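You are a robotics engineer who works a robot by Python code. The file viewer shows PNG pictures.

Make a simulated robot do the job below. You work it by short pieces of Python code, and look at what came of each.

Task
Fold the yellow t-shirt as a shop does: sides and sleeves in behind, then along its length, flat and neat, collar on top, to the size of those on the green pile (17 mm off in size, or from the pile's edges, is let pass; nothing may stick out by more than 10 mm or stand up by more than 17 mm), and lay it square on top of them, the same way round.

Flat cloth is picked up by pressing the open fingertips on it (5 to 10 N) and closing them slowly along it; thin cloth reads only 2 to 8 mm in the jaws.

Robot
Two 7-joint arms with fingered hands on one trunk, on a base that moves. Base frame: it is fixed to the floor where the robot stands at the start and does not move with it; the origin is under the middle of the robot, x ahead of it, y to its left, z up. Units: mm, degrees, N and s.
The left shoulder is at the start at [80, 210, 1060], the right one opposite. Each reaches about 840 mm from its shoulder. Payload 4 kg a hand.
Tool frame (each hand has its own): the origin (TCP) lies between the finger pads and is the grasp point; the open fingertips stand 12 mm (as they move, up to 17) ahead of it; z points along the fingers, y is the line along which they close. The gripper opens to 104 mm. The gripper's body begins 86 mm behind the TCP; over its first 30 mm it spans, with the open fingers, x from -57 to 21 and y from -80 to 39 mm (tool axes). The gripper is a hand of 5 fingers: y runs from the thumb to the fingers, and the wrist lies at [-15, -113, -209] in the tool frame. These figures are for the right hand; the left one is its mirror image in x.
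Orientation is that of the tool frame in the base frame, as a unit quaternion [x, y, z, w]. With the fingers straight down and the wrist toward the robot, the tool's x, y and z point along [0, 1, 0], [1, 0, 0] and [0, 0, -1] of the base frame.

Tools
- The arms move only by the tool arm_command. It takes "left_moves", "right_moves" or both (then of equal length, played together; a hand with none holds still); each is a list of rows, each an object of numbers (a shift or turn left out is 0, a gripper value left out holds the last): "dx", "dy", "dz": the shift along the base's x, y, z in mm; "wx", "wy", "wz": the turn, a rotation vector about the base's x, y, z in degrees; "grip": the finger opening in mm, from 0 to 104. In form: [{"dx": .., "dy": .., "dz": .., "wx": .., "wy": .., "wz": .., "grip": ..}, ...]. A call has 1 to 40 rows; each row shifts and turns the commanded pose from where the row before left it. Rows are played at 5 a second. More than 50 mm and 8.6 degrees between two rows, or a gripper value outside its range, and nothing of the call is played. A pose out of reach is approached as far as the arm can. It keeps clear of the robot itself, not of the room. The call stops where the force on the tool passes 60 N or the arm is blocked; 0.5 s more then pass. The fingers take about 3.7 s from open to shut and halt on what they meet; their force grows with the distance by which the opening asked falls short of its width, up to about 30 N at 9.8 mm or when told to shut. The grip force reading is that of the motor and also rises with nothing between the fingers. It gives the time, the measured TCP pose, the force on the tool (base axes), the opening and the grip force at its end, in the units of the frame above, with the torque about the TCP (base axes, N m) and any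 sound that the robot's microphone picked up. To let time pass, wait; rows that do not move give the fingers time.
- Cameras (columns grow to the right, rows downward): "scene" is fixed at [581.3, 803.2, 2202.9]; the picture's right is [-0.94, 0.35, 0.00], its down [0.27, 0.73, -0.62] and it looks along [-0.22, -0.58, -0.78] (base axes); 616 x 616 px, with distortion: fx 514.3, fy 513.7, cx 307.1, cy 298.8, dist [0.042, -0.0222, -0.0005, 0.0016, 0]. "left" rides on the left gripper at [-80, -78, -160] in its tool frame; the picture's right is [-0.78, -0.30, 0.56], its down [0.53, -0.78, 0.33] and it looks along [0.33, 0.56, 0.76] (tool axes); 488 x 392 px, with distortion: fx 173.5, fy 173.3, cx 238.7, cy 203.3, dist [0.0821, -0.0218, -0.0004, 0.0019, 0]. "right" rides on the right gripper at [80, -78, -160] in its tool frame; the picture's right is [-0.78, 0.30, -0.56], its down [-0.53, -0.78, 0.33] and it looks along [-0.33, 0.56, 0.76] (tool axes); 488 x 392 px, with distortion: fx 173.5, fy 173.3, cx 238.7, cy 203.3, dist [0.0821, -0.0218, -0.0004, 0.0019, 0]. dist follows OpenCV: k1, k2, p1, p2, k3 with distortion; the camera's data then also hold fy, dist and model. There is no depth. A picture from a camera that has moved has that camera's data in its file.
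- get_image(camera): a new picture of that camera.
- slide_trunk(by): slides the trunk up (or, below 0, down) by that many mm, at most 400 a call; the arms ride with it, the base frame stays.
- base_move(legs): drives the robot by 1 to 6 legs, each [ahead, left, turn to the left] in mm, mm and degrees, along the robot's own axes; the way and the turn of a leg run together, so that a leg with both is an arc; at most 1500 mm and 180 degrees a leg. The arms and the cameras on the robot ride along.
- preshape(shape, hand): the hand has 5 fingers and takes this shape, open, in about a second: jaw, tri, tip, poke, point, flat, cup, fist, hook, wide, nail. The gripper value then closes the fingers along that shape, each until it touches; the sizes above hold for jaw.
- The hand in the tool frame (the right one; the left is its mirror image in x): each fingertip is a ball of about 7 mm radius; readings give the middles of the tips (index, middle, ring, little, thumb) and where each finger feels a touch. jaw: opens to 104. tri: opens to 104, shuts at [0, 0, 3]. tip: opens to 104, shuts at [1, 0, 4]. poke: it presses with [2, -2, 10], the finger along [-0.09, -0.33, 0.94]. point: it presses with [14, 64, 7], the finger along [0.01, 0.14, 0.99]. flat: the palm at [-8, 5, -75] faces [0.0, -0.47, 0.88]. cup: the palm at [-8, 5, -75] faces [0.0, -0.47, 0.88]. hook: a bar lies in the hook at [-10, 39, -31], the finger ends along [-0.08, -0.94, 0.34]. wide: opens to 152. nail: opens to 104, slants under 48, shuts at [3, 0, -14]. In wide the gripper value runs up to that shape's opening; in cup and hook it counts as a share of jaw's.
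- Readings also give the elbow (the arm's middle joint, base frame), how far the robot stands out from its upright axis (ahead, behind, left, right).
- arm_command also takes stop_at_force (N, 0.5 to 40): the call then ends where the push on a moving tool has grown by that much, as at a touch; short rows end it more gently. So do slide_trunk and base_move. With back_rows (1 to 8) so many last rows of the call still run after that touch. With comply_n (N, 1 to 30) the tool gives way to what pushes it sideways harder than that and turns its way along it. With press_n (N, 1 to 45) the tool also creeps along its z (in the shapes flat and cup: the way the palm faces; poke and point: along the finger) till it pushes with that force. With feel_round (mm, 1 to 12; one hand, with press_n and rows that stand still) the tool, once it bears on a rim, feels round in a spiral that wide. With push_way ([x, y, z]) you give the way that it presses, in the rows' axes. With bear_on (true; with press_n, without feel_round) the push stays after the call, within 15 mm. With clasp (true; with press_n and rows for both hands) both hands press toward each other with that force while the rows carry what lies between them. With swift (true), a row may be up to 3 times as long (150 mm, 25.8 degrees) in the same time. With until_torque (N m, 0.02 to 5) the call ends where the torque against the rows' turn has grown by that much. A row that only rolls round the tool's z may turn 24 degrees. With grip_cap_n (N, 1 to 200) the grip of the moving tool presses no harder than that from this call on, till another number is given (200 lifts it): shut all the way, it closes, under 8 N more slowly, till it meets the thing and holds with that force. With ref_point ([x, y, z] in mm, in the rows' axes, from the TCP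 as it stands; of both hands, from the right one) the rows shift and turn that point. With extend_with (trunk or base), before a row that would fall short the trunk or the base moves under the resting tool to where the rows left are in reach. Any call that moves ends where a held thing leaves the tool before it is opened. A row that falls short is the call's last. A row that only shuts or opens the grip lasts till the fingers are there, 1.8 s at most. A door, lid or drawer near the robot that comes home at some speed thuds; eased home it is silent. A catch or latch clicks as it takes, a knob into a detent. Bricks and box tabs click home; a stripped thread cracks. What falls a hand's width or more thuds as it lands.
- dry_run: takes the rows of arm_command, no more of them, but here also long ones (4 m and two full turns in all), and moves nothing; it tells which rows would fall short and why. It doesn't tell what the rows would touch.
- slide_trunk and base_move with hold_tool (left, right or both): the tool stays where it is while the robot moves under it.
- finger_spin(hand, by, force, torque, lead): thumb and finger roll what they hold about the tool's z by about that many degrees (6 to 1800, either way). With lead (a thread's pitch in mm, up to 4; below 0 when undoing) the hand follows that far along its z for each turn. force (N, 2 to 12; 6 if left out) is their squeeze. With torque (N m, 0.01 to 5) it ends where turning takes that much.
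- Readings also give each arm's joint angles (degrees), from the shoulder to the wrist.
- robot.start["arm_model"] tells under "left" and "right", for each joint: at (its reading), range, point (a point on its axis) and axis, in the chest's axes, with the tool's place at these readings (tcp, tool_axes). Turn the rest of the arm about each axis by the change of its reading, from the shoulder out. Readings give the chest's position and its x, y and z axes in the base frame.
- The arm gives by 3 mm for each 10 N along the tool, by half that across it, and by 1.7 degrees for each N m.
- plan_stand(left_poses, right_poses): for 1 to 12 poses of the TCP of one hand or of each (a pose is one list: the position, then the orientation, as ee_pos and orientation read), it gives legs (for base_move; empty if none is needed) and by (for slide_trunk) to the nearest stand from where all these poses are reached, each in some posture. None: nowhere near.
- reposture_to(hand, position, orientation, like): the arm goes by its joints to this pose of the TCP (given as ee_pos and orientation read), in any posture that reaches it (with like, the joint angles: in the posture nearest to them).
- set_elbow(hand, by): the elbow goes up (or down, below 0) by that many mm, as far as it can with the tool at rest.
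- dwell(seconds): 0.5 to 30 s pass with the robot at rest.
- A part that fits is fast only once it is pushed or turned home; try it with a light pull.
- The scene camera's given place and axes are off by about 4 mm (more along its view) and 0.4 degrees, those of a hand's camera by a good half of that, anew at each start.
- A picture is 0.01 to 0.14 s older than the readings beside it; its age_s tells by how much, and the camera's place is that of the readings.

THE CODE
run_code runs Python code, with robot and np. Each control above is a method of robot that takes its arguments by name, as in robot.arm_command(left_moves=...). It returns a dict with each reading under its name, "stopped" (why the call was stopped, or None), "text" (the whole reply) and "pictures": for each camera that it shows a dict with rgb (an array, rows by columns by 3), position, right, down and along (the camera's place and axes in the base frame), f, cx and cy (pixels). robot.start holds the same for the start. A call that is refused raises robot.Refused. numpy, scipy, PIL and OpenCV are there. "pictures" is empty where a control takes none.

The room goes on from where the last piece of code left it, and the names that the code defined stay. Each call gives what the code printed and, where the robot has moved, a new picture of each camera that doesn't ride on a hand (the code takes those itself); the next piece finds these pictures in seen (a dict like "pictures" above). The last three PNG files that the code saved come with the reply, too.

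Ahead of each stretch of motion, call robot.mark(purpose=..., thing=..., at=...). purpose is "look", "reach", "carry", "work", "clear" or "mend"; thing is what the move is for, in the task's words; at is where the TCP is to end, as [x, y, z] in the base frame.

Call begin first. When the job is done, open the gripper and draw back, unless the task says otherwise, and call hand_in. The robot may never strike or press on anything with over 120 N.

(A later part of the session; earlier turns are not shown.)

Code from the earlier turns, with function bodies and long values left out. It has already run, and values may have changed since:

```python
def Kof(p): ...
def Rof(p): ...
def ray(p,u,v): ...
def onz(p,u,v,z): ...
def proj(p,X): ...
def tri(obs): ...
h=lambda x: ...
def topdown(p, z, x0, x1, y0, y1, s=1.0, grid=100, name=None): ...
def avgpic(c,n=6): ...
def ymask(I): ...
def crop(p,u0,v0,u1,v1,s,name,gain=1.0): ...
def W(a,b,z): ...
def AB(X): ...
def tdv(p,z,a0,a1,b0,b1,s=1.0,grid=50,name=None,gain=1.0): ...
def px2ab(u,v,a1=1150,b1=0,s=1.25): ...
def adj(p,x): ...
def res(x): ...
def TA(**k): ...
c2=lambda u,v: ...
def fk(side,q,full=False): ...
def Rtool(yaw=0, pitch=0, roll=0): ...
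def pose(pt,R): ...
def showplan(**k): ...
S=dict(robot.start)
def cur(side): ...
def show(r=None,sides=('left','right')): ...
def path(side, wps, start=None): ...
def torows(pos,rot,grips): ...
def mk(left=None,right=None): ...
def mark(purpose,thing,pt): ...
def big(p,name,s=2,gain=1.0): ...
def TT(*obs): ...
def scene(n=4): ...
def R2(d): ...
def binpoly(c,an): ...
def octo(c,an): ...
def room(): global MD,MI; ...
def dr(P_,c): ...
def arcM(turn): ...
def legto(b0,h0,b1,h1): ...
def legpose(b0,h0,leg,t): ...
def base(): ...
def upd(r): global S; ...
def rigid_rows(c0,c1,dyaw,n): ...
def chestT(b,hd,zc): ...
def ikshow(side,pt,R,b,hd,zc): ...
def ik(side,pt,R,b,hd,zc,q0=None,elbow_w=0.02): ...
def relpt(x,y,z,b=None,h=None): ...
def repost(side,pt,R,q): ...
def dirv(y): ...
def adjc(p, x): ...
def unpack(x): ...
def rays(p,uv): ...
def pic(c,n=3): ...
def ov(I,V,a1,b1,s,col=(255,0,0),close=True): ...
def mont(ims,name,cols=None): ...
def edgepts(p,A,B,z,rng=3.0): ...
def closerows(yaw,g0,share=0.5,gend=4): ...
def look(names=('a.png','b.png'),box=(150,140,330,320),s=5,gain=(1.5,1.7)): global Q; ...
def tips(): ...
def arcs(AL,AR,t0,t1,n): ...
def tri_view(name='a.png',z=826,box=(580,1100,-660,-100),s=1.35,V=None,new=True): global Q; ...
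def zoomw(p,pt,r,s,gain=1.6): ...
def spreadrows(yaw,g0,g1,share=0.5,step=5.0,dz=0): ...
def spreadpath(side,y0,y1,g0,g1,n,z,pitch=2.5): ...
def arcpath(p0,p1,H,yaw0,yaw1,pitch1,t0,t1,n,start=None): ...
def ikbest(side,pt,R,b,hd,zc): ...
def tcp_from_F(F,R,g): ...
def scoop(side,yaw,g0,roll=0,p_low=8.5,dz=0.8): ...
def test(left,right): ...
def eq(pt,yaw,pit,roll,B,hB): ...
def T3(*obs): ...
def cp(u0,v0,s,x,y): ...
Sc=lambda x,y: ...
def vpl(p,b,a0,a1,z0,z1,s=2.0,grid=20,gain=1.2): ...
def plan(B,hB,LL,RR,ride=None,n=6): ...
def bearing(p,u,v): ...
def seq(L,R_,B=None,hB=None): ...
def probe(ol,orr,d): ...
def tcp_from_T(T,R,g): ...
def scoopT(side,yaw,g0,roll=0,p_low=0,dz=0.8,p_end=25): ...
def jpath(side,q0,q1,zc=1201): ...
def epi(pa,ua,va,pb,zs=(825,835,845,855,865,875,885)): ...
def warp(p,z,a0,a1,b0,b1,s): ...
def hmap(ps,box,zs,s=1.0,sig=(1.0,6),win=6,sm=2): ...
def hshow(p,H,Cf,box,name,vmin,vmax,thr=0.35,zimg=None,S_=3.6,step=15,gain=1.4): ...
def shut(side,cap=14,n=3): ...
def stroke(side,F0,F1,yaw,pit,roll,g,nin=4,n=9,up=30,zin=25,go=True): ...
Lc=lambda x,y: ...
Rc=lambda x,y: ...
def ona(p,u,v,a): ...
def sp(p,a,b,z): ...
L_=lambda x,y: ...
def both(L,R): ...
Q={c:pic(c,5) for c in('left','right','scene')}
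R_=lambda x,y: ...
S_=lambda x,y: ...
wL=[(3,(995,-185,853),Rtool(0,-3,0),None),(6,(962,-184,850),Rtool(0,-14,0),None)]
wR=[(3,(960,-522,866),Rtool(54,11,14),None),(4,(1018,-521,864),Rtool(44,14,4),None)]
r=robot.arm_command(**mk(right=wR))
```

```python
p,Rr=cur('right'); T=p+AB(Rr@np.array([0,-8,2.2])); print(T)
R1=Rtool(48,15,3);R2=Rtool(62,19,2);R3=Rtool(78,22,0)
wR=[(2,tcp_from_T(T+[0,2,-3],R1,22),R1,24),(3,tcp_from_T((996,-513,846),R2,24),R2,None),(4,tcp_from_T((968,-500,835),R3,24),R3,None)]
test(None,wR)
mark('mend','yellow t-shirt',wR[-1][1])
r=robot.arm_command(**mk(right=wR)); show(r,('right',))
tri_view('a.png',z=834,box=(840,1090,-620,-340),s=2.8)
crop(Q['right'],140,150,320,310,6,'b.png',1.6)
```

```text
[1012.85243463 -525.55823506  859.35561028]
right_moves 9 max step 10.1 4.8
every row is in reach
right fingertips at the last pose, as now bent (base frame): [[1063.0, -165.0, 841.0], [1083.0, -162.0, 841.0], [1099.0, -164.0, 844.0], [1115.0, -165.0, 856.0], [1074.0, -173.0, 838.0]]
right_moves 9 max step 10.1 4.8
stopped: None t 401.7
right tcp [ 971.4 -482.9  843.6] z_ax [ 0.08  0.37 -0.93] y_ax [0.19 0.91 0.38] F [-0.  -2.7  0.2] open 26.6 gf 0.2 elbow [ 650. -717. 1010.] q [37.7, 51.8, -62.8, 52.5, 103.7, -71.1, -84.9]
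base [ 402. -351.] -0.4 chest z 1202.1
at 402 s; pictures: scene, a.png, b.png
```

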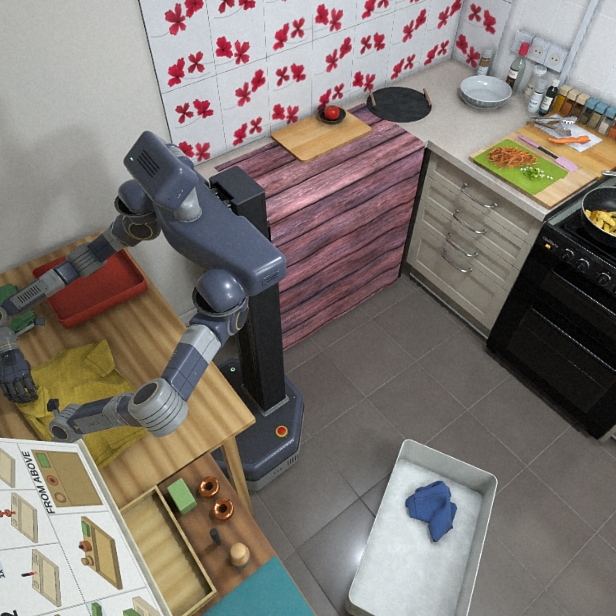

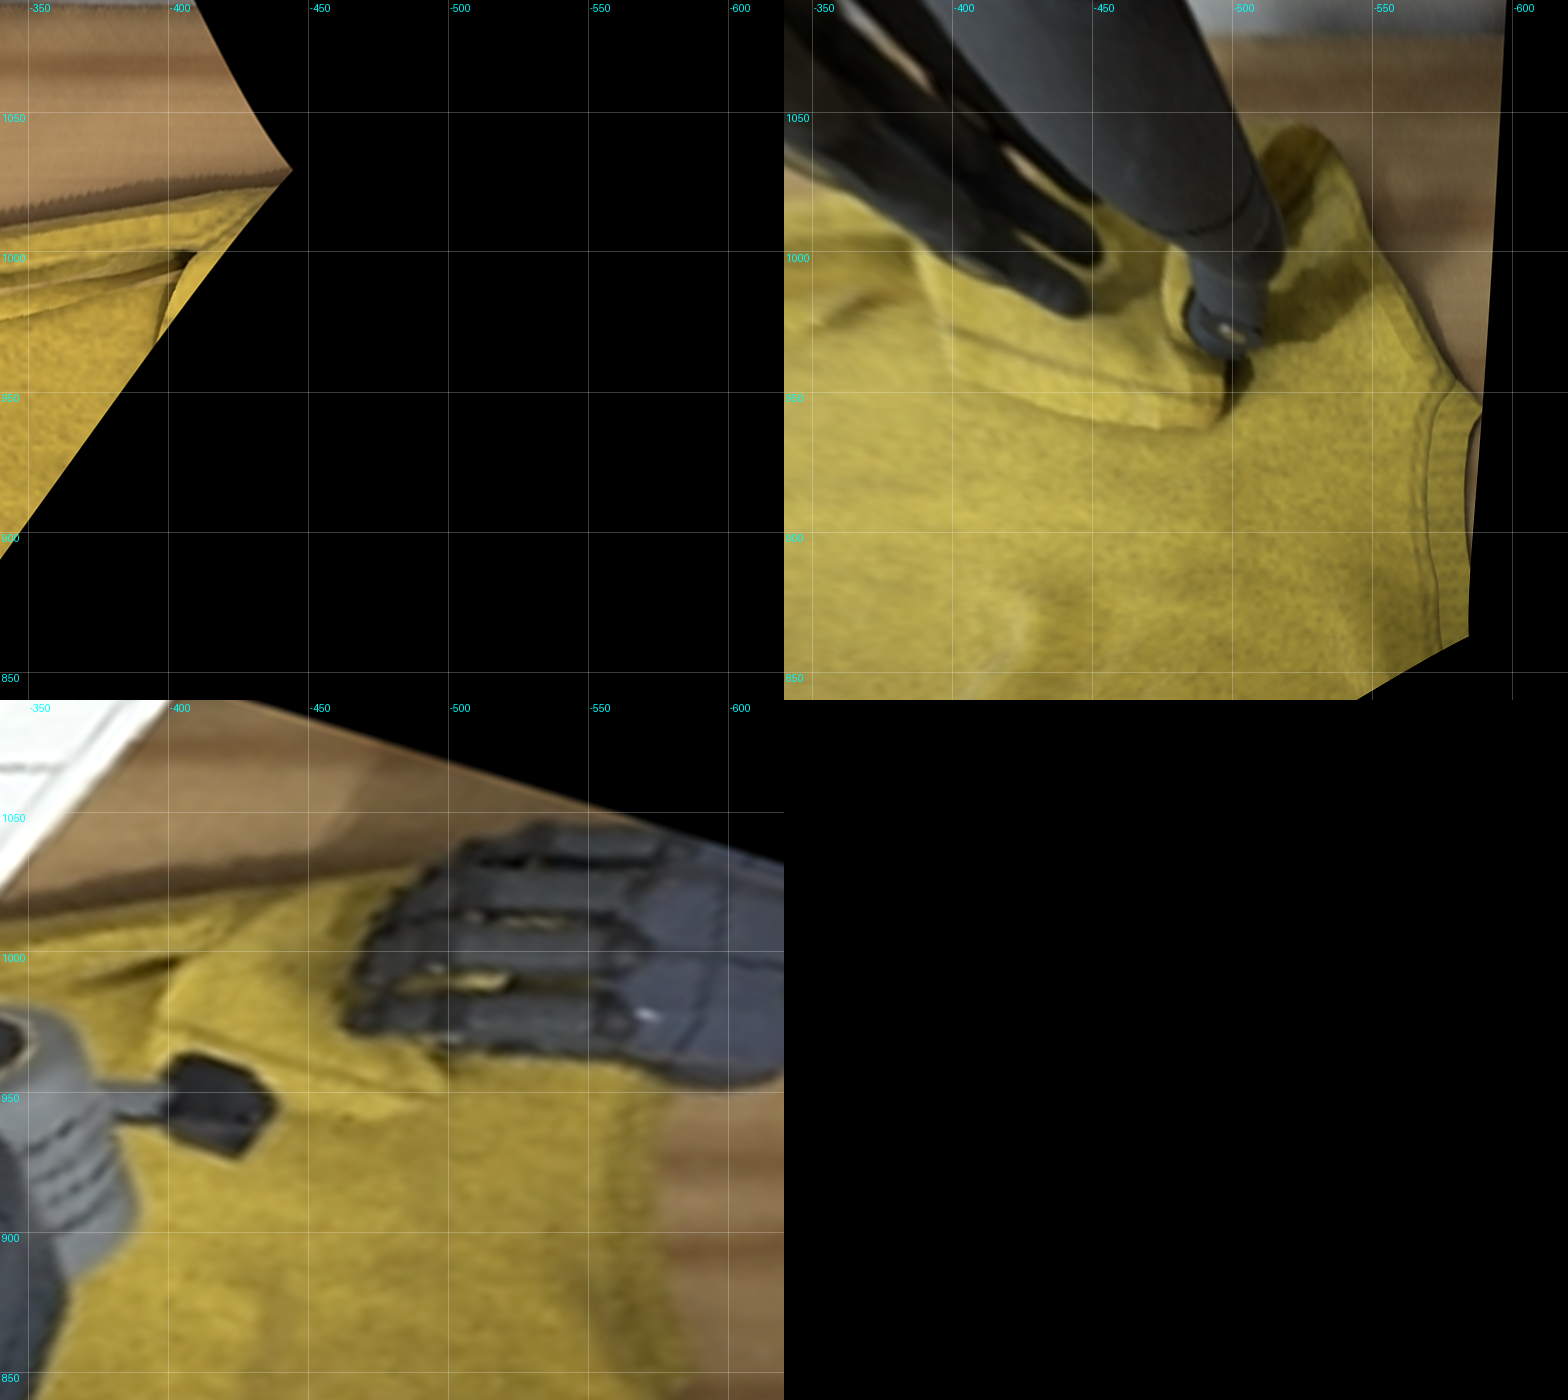

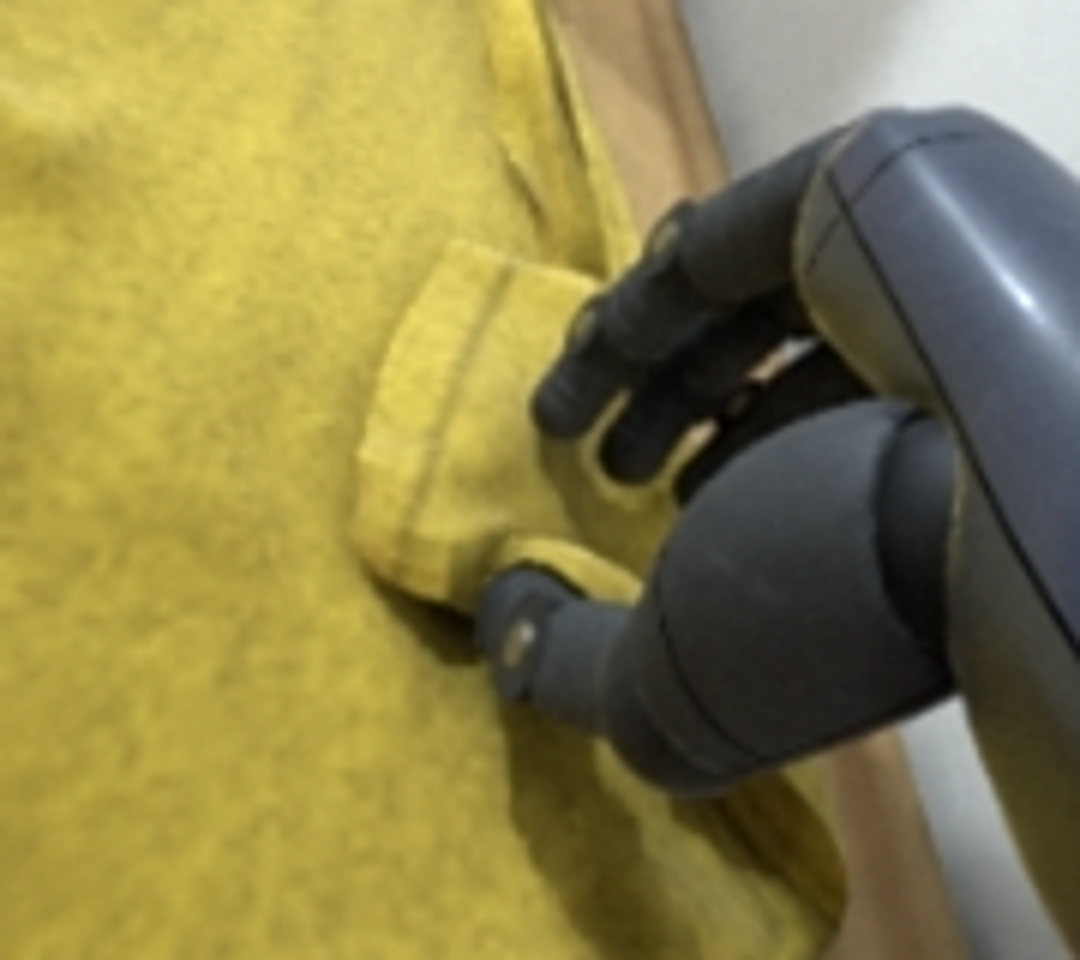

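```python
p,Rr=cur('right'); T=p+AB(Rr@np.array([0,-(26.6/2+7.3),2.2])); n=dirv(78); print(T)
wR=[(1,tcp_from_T(T+[-2,1,0.5],Rr,19),None,19),(1,tcp_from_T(T+[-4,2,1],Rr,11),None,0),(1,tcp_from_T(T+[-4,3,1.5],Rr,4),None,None),(4,None,None,None)]
r=robot.arm_command(**mk(right=wR),grip_cap_n=14); show(r,('right',))
if S['right_finger_force']<8: shut('right')
Q={c:pic(c,3) for c in('right',)}
crop(Q['right'],140,150,320,310,6,'a.png',1.6)
```

```text
[ 967.67527167 -500.80541949  833.82683653]
right_moves 7 max step 3.9 0.0
stopped: None t 403.6
right tcp [ 965.3 -491.   841.4] z_ax [ 0.08  0.37 -0.93] y_ax [0.19 0.91 0.38] F [ 0.2 -2.4  0.8] open 0.0 gf 13.9 elbow [ 642. -720. 1007.] q [39.5, 51.1, -63.0, 53.6, 103.1, -71.9, -85.1]
base [ 402. -351.] -0.4 chest z 1202.1
at 404 s; pictures: scene, a.png
```

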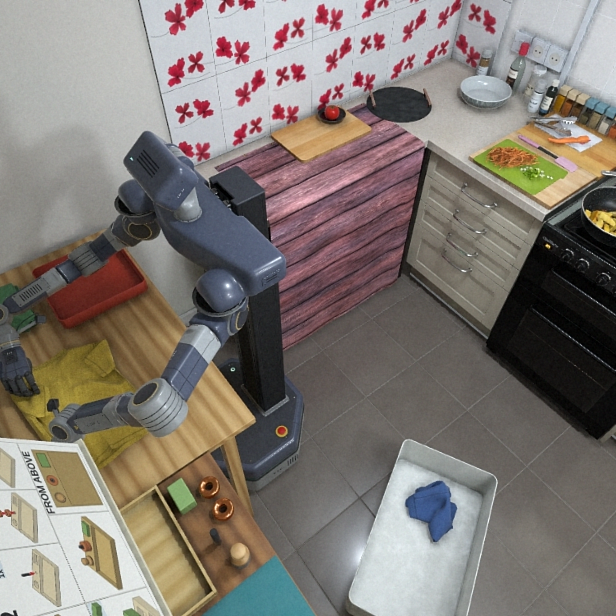

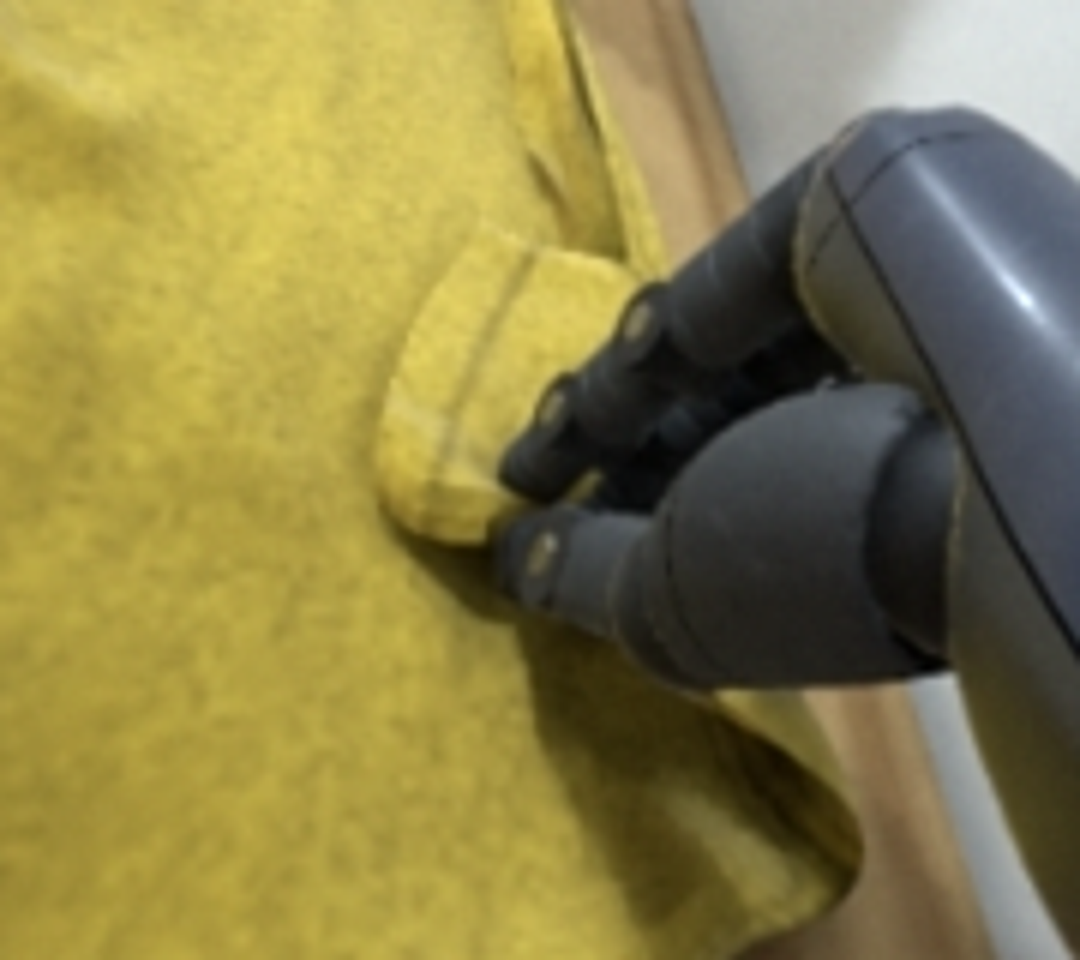

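```python
wR=[(2,(955,-493,866),Rtool(78,20,4),None),(6,(868,-497,866),Rtool(74,18,6),None)]
wL=[(8,(955,-182,850),None,None)]
test(wL,wR)
mark('work','yellow t-shirt',wR[-1][1])
r=robot.arm_command(**mk(left=wL,right=wR)); show(r)
tri_view('a.png',z=832,box=(660,1090,-640,-100),s=1.5)
big(Q['right'],'b.png',2,1.5); big(Q['left'],'c.png',2,1.4)
```

```text
left_moves 8 max step 1.2 0.0
right_moves 8 max step 20.4 2.2
every row is in reach

left_moves 8 max step 1.2 0.0
right_moves 8 max step 20.4 2.2
stopped: None t 405.9
left tcp [ 955.4 -182.1  849.9] z_ax [-0.24 -0.   -0.97] y_ax [ 0.97  0.   -0.24] F [ 2.5 -0.4 -0.5] open 0.0 gf 14.3 elbow [ 728.   24. 1246.] q [30.8, 96.3, -124.2, 81.2, 79.4, -43.2, 60.4]
right tcp [ 868.4 -496.4  866.4] z_ax [-0.01  0.32 -0.95] y_ax [0.29 0.91 0.31] F [ 0.4 -3.8 -0.2] open 0.0 gf 14.2 elbow [ 562. -750.  984.] q [60.5, 44.5, -74.2, 83.0, 93.8, -73.5, -63.5]
base [ 402. -351.] -0.4 chest z 1201.9
at 406 s; pictures: scene, a.png, b.png, c.png
```

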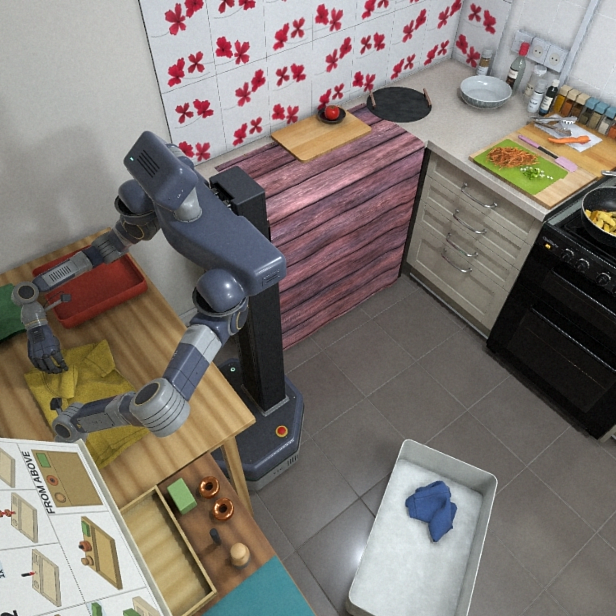

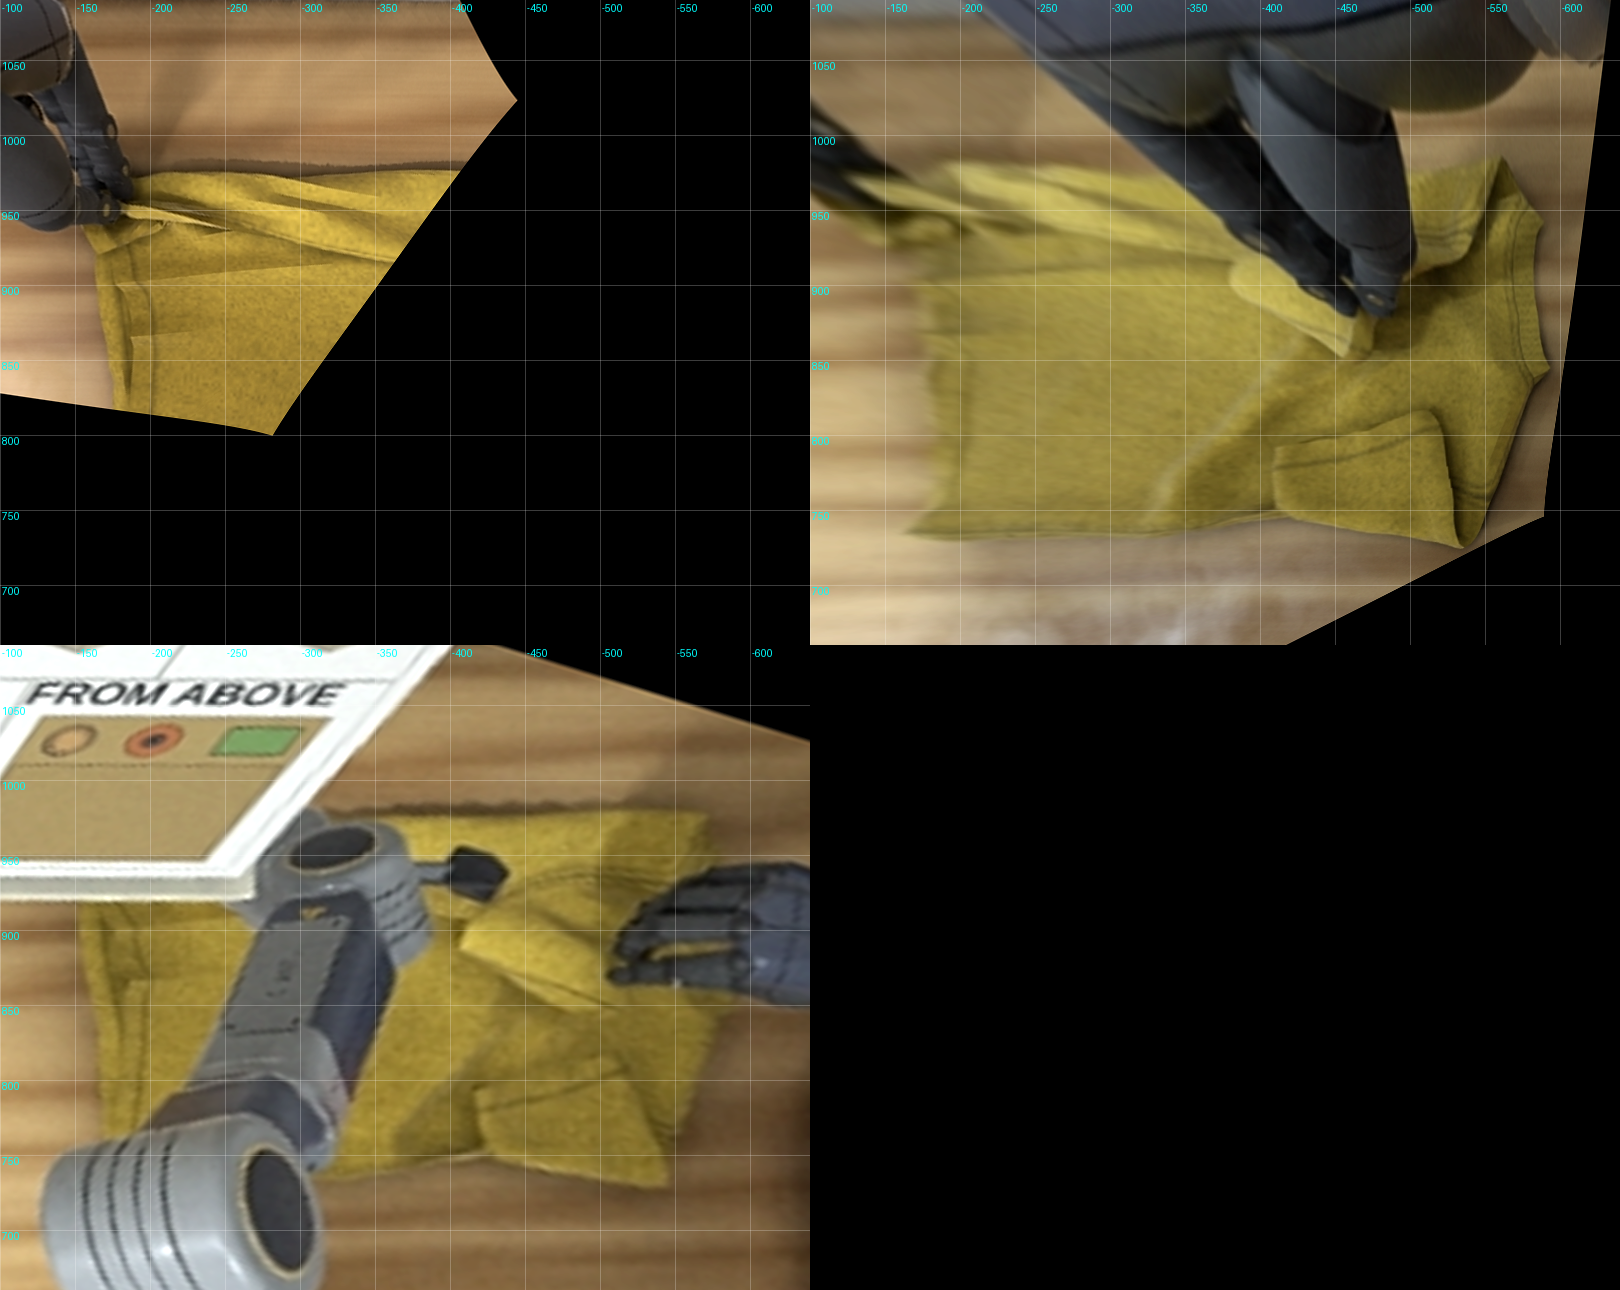

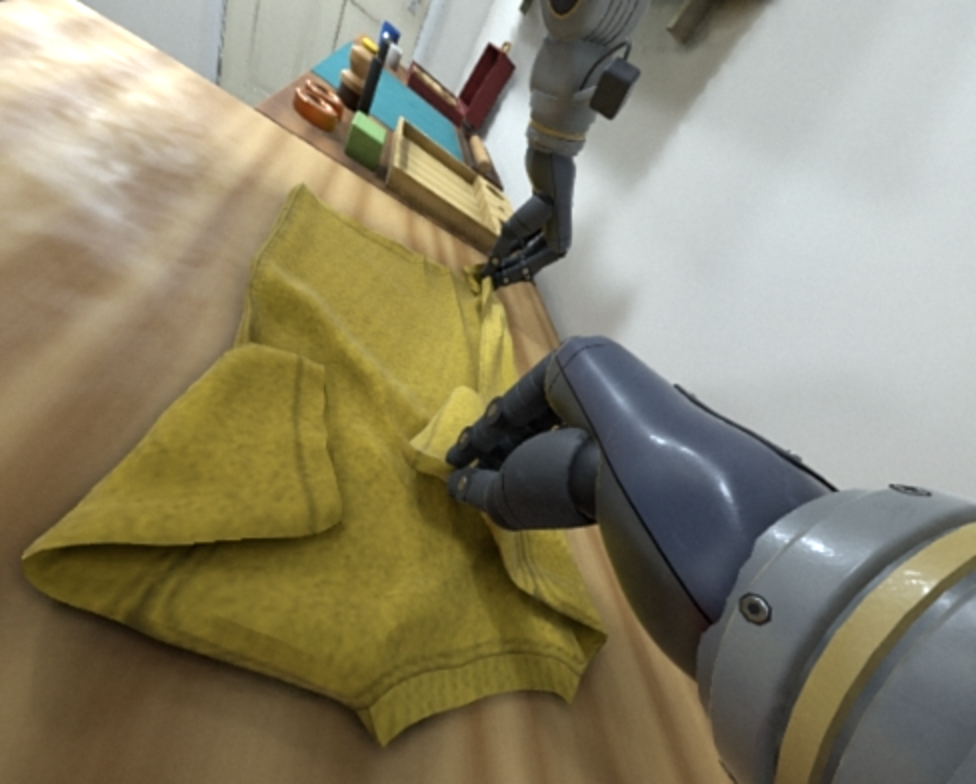

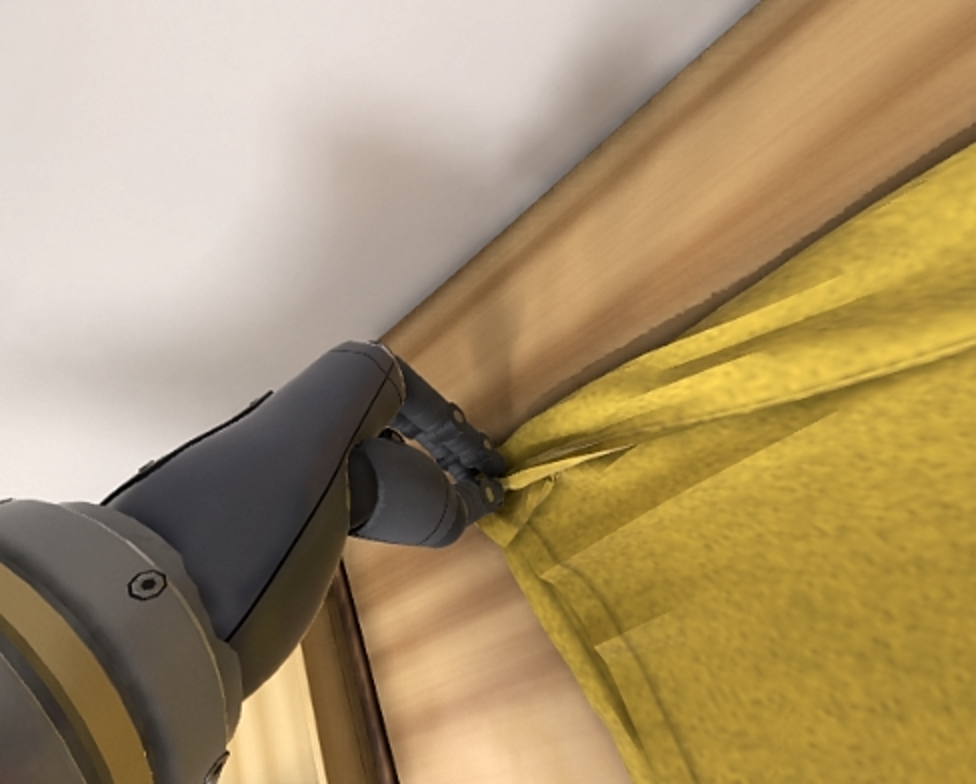

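```python
Rr=Rtool(74,18,6)
wR=[(2,(852,-497,860),Rtool(74,18,16),None),(2,(852,-497,847),Rtool(74,16,12),None),(2,(860,-497,842),Rtool(74,14,4),None),(2,(859,-502,842),None,24),(2,(855,-520,848),None,None),(4,(835,-530,900),Rtool(70,12,4),36)]
wL=[(4,(950,-182,842),None,None),(2,(950,-182,837),Rtool(0,-12,0),None),(3,(941,-182,839),None,26),(2,(943,-182,858),None,None),(3,(950,-200,885),Rtool(-12,-8,0),None)]
test(wL,wR)
mark('clear','yellow t-shirt',wR[-1][1])
r=robot.arm_command(**mk(left=wL,right=wR)); show(r)
tri_view('a.png',z=832,box=(660,1090,-640,-100),s=1.5)
big(Q['right'],'b.png',2,1.5); crop(Q['left'],200,130,440,370,4,'c.png',1.4)
```

```text
left_moves 14 max step 12.9 4.2
right_moves 14 max step 19.5 5.1
every row is in reach

left_moves 14 max step 12.9 4.2
right_moves 14 max step 19.5 5.1
stopped: None t 409.4
left tcp [ 949.9 -200.   885.4] z_ax [-0.13  0.03 -0.99] y_ax [ 0.97 -0.21 -0.14] F [-1.   0.3 -3.3] open 26.3 gf 0.1 elbow [ 714.   36. 1269.] q [34.1, 100.8, -122.1, 89.3, 74.7, -37.9, 56.1]
right tcp [ 834.5 -530.8  899.9] z_ax [ 0.01  0.22 -0.98] y_ax [0.35 0.91 0.2 ] F [-0.  -1.4 -0.2] open 33.8 gf 0.0 elbow [ 530. -773.  996.] q [71.1, 47.4, -77.4, 96.9, 88.7, -76.6, -52.5]
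base [ 402. -351.] -0.4 chest z 1202.0
at 409 s; pictures: scene, a.png, b.png, c.png
```

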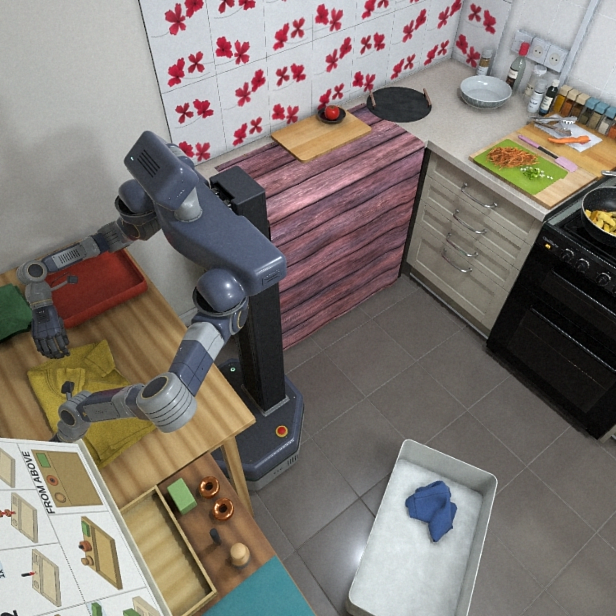

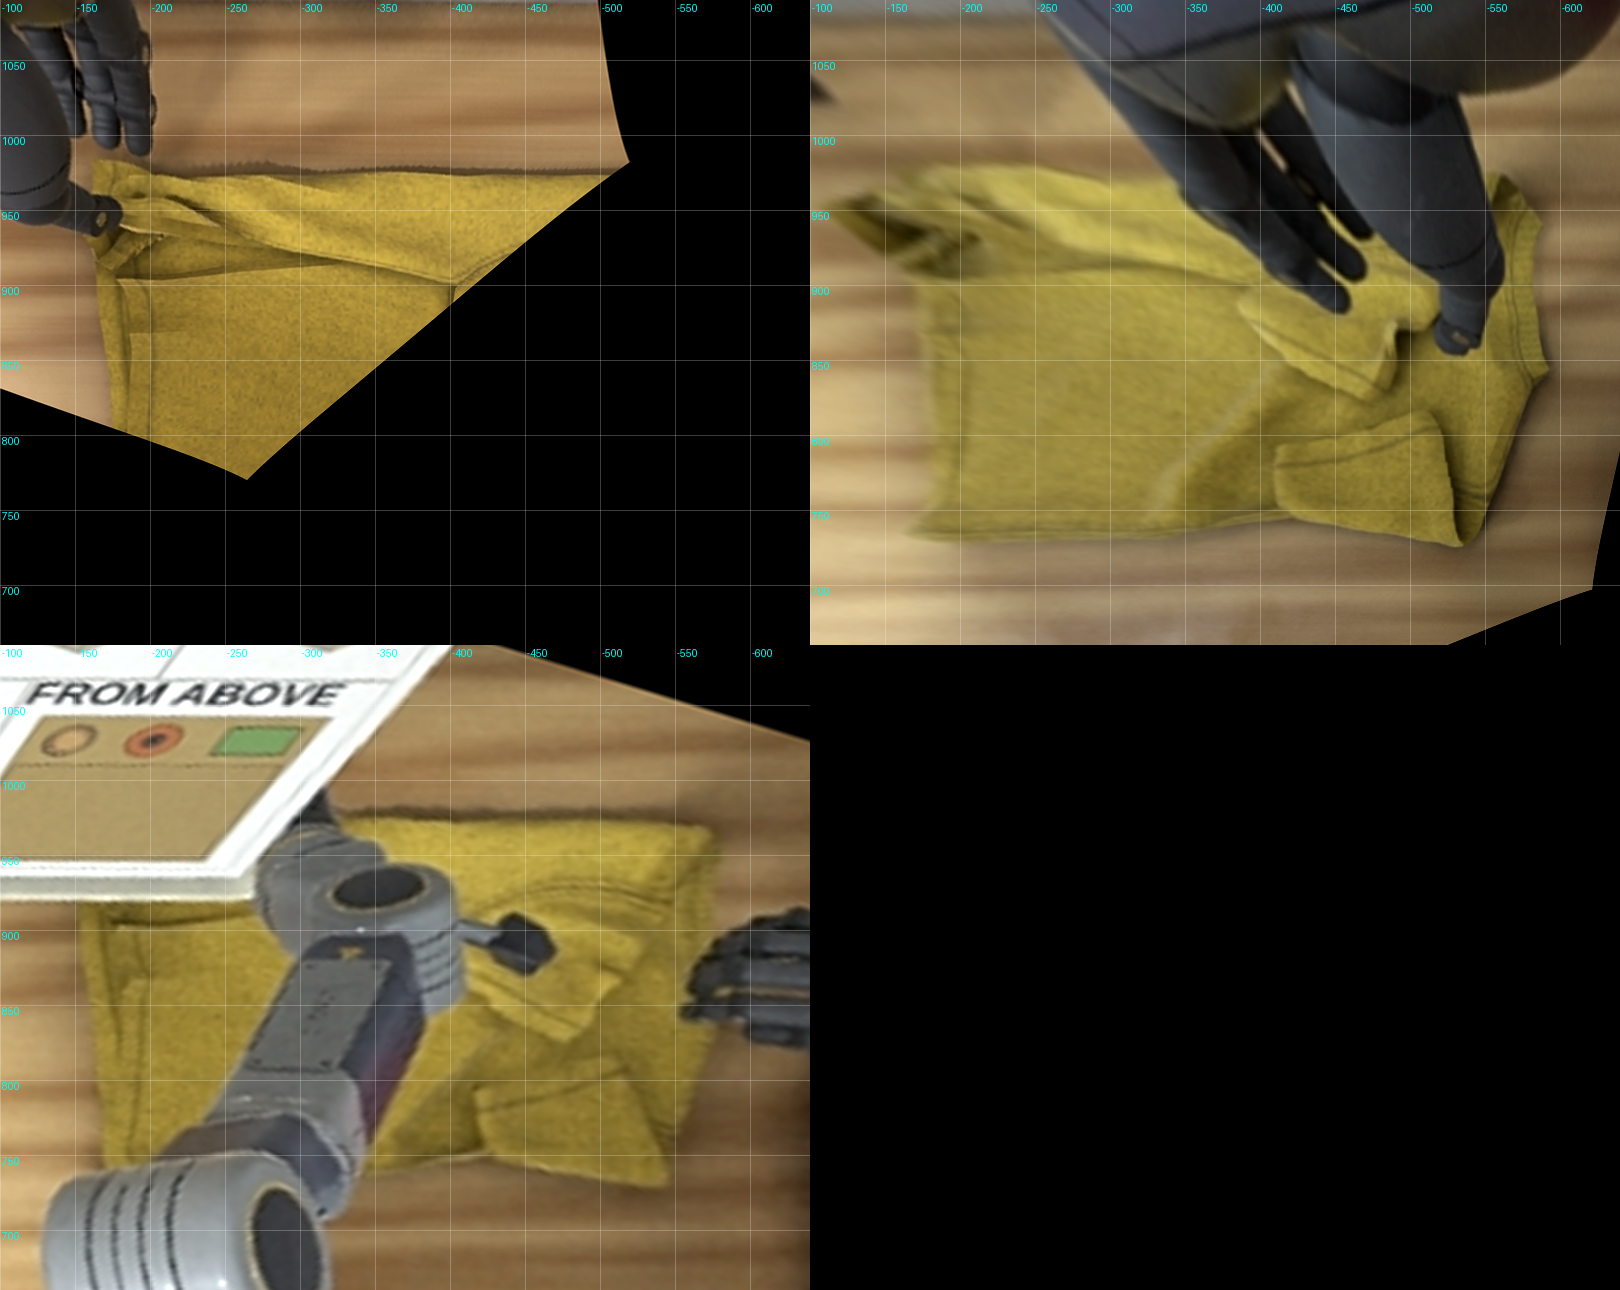

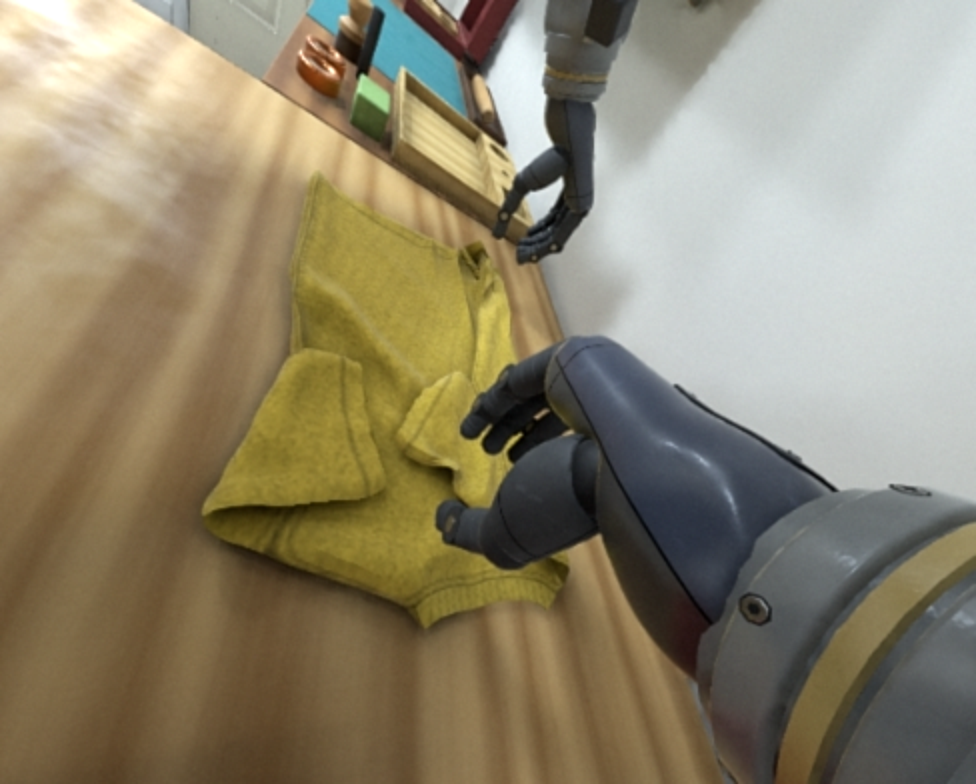

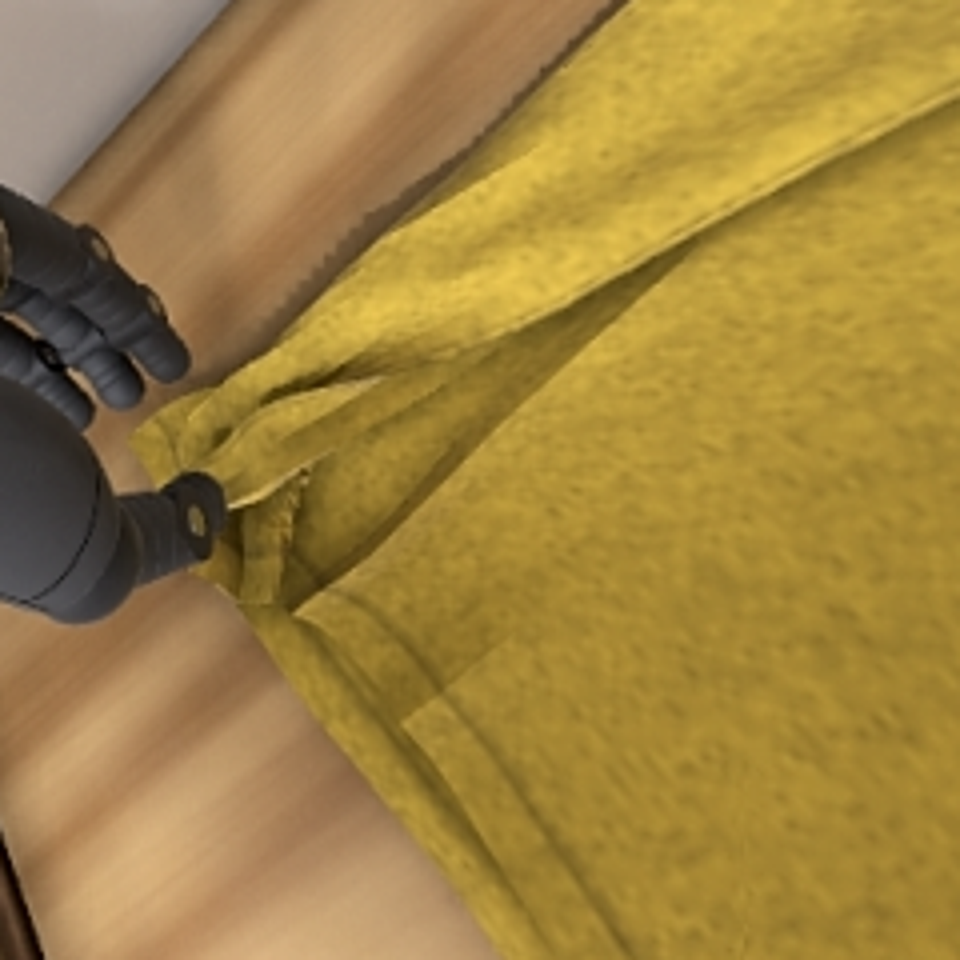

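```python
Q={c:pic(c,8) for c in('left','right')}
crop(Q['left'],222,200,312,295,11,'a.png',1.5); crop(Q['right'],215,110,265,165,18,'b.png',1.7)
mont([tdv(Q['left'],835,880,1000,-280,-140,7,gain=1.5)],'c.png',1)
```

```text
at 409 s; pictures: a.png, b.png, c.png
```

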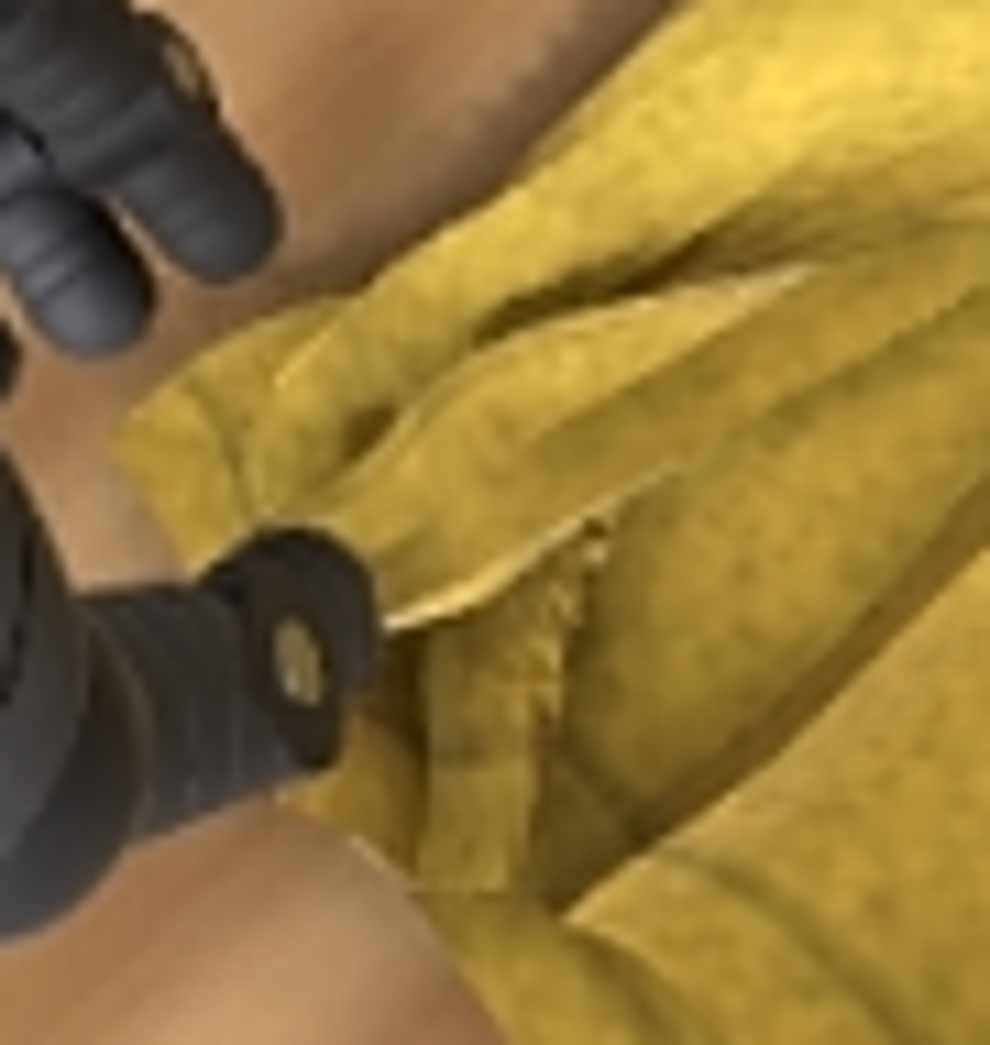

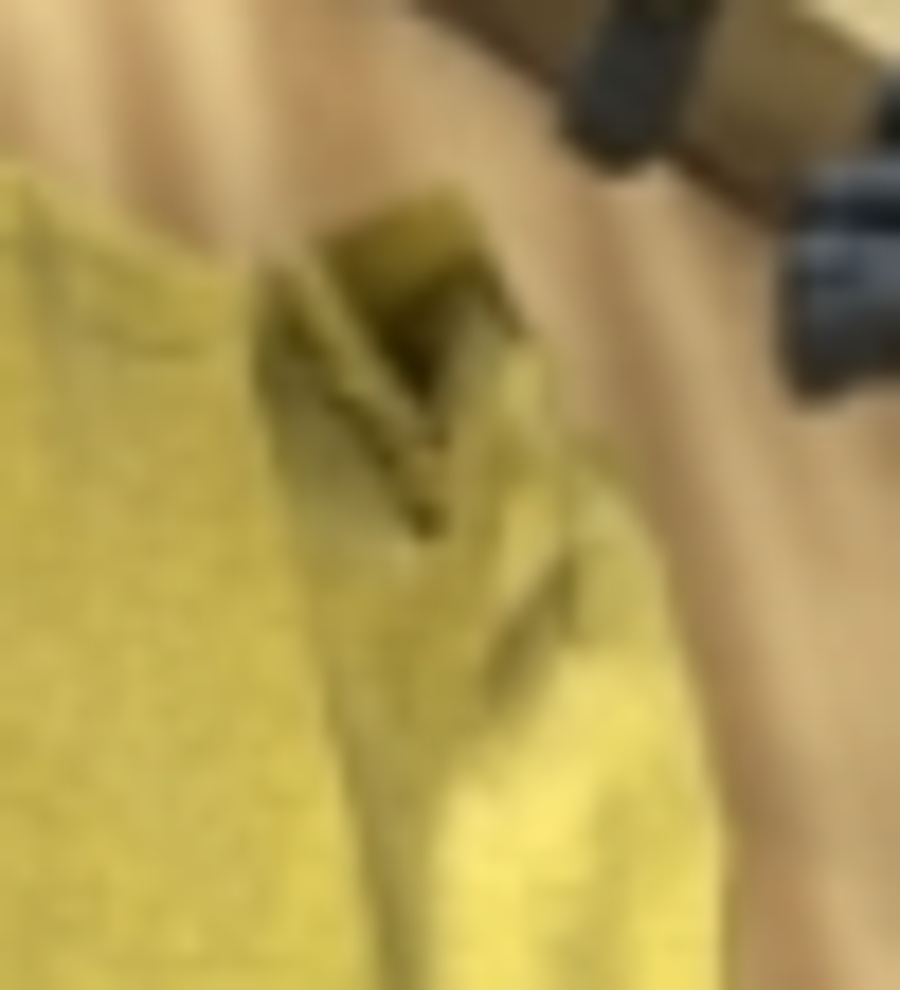

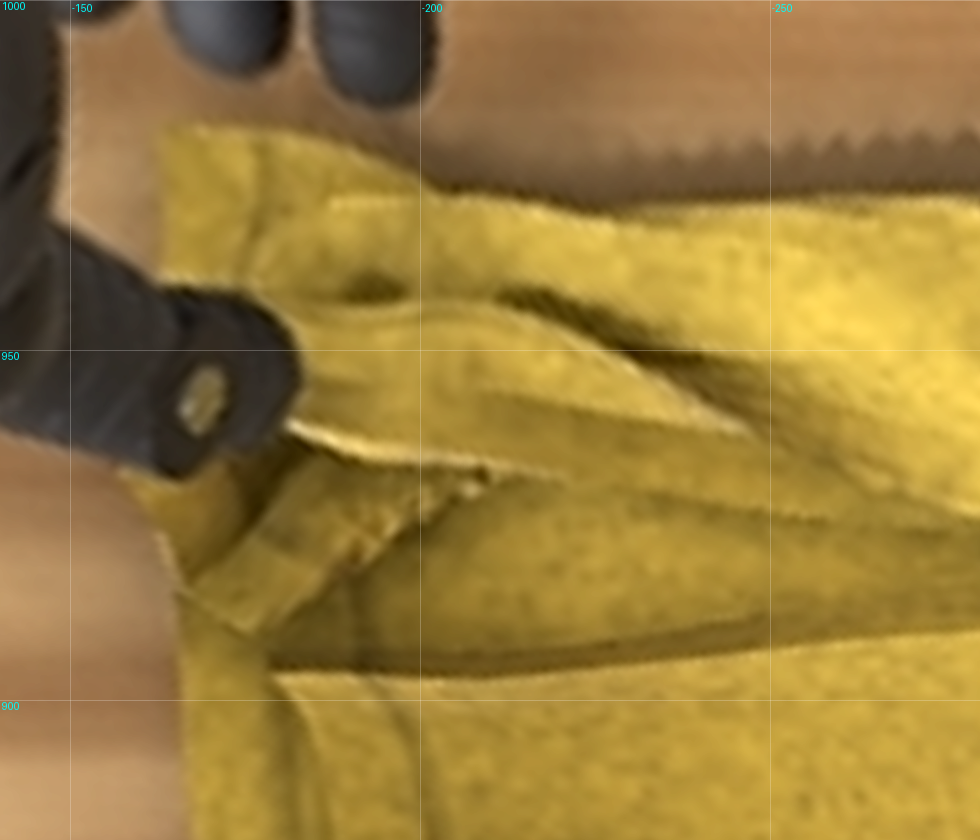

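```python
Q={c:pic(c,5) for c in('left','right','scene')}
box=(700,1000,-610,-370)
H,Cf=hmap([Q['right'],Q['scene']],box,np.arange(818,866,1.5),s=1.0,sig=(1.2,6),win=6,sm=2)
hshow(Q['scene'],H,Cf,box,'a.png',820,855,S_=3.2,gain=1.2,step=12)
crop(Q['right'],90,160,300,325,5,'b.png',1.6)
box=(780,1000,-420,-150)
H,Cf=hmap([Q['right'],Q['left']],box,np.arange(818,866,1.5),s=1.0,sig=(2.5,10),win=8,sm=2)
hshow(Q['left'],H,Cf,box,'c.png',820,855,S_=3.0,gain=1.3,step=12)
```

```text
at 409 s; pictures: a.png, b.png, c.png
```

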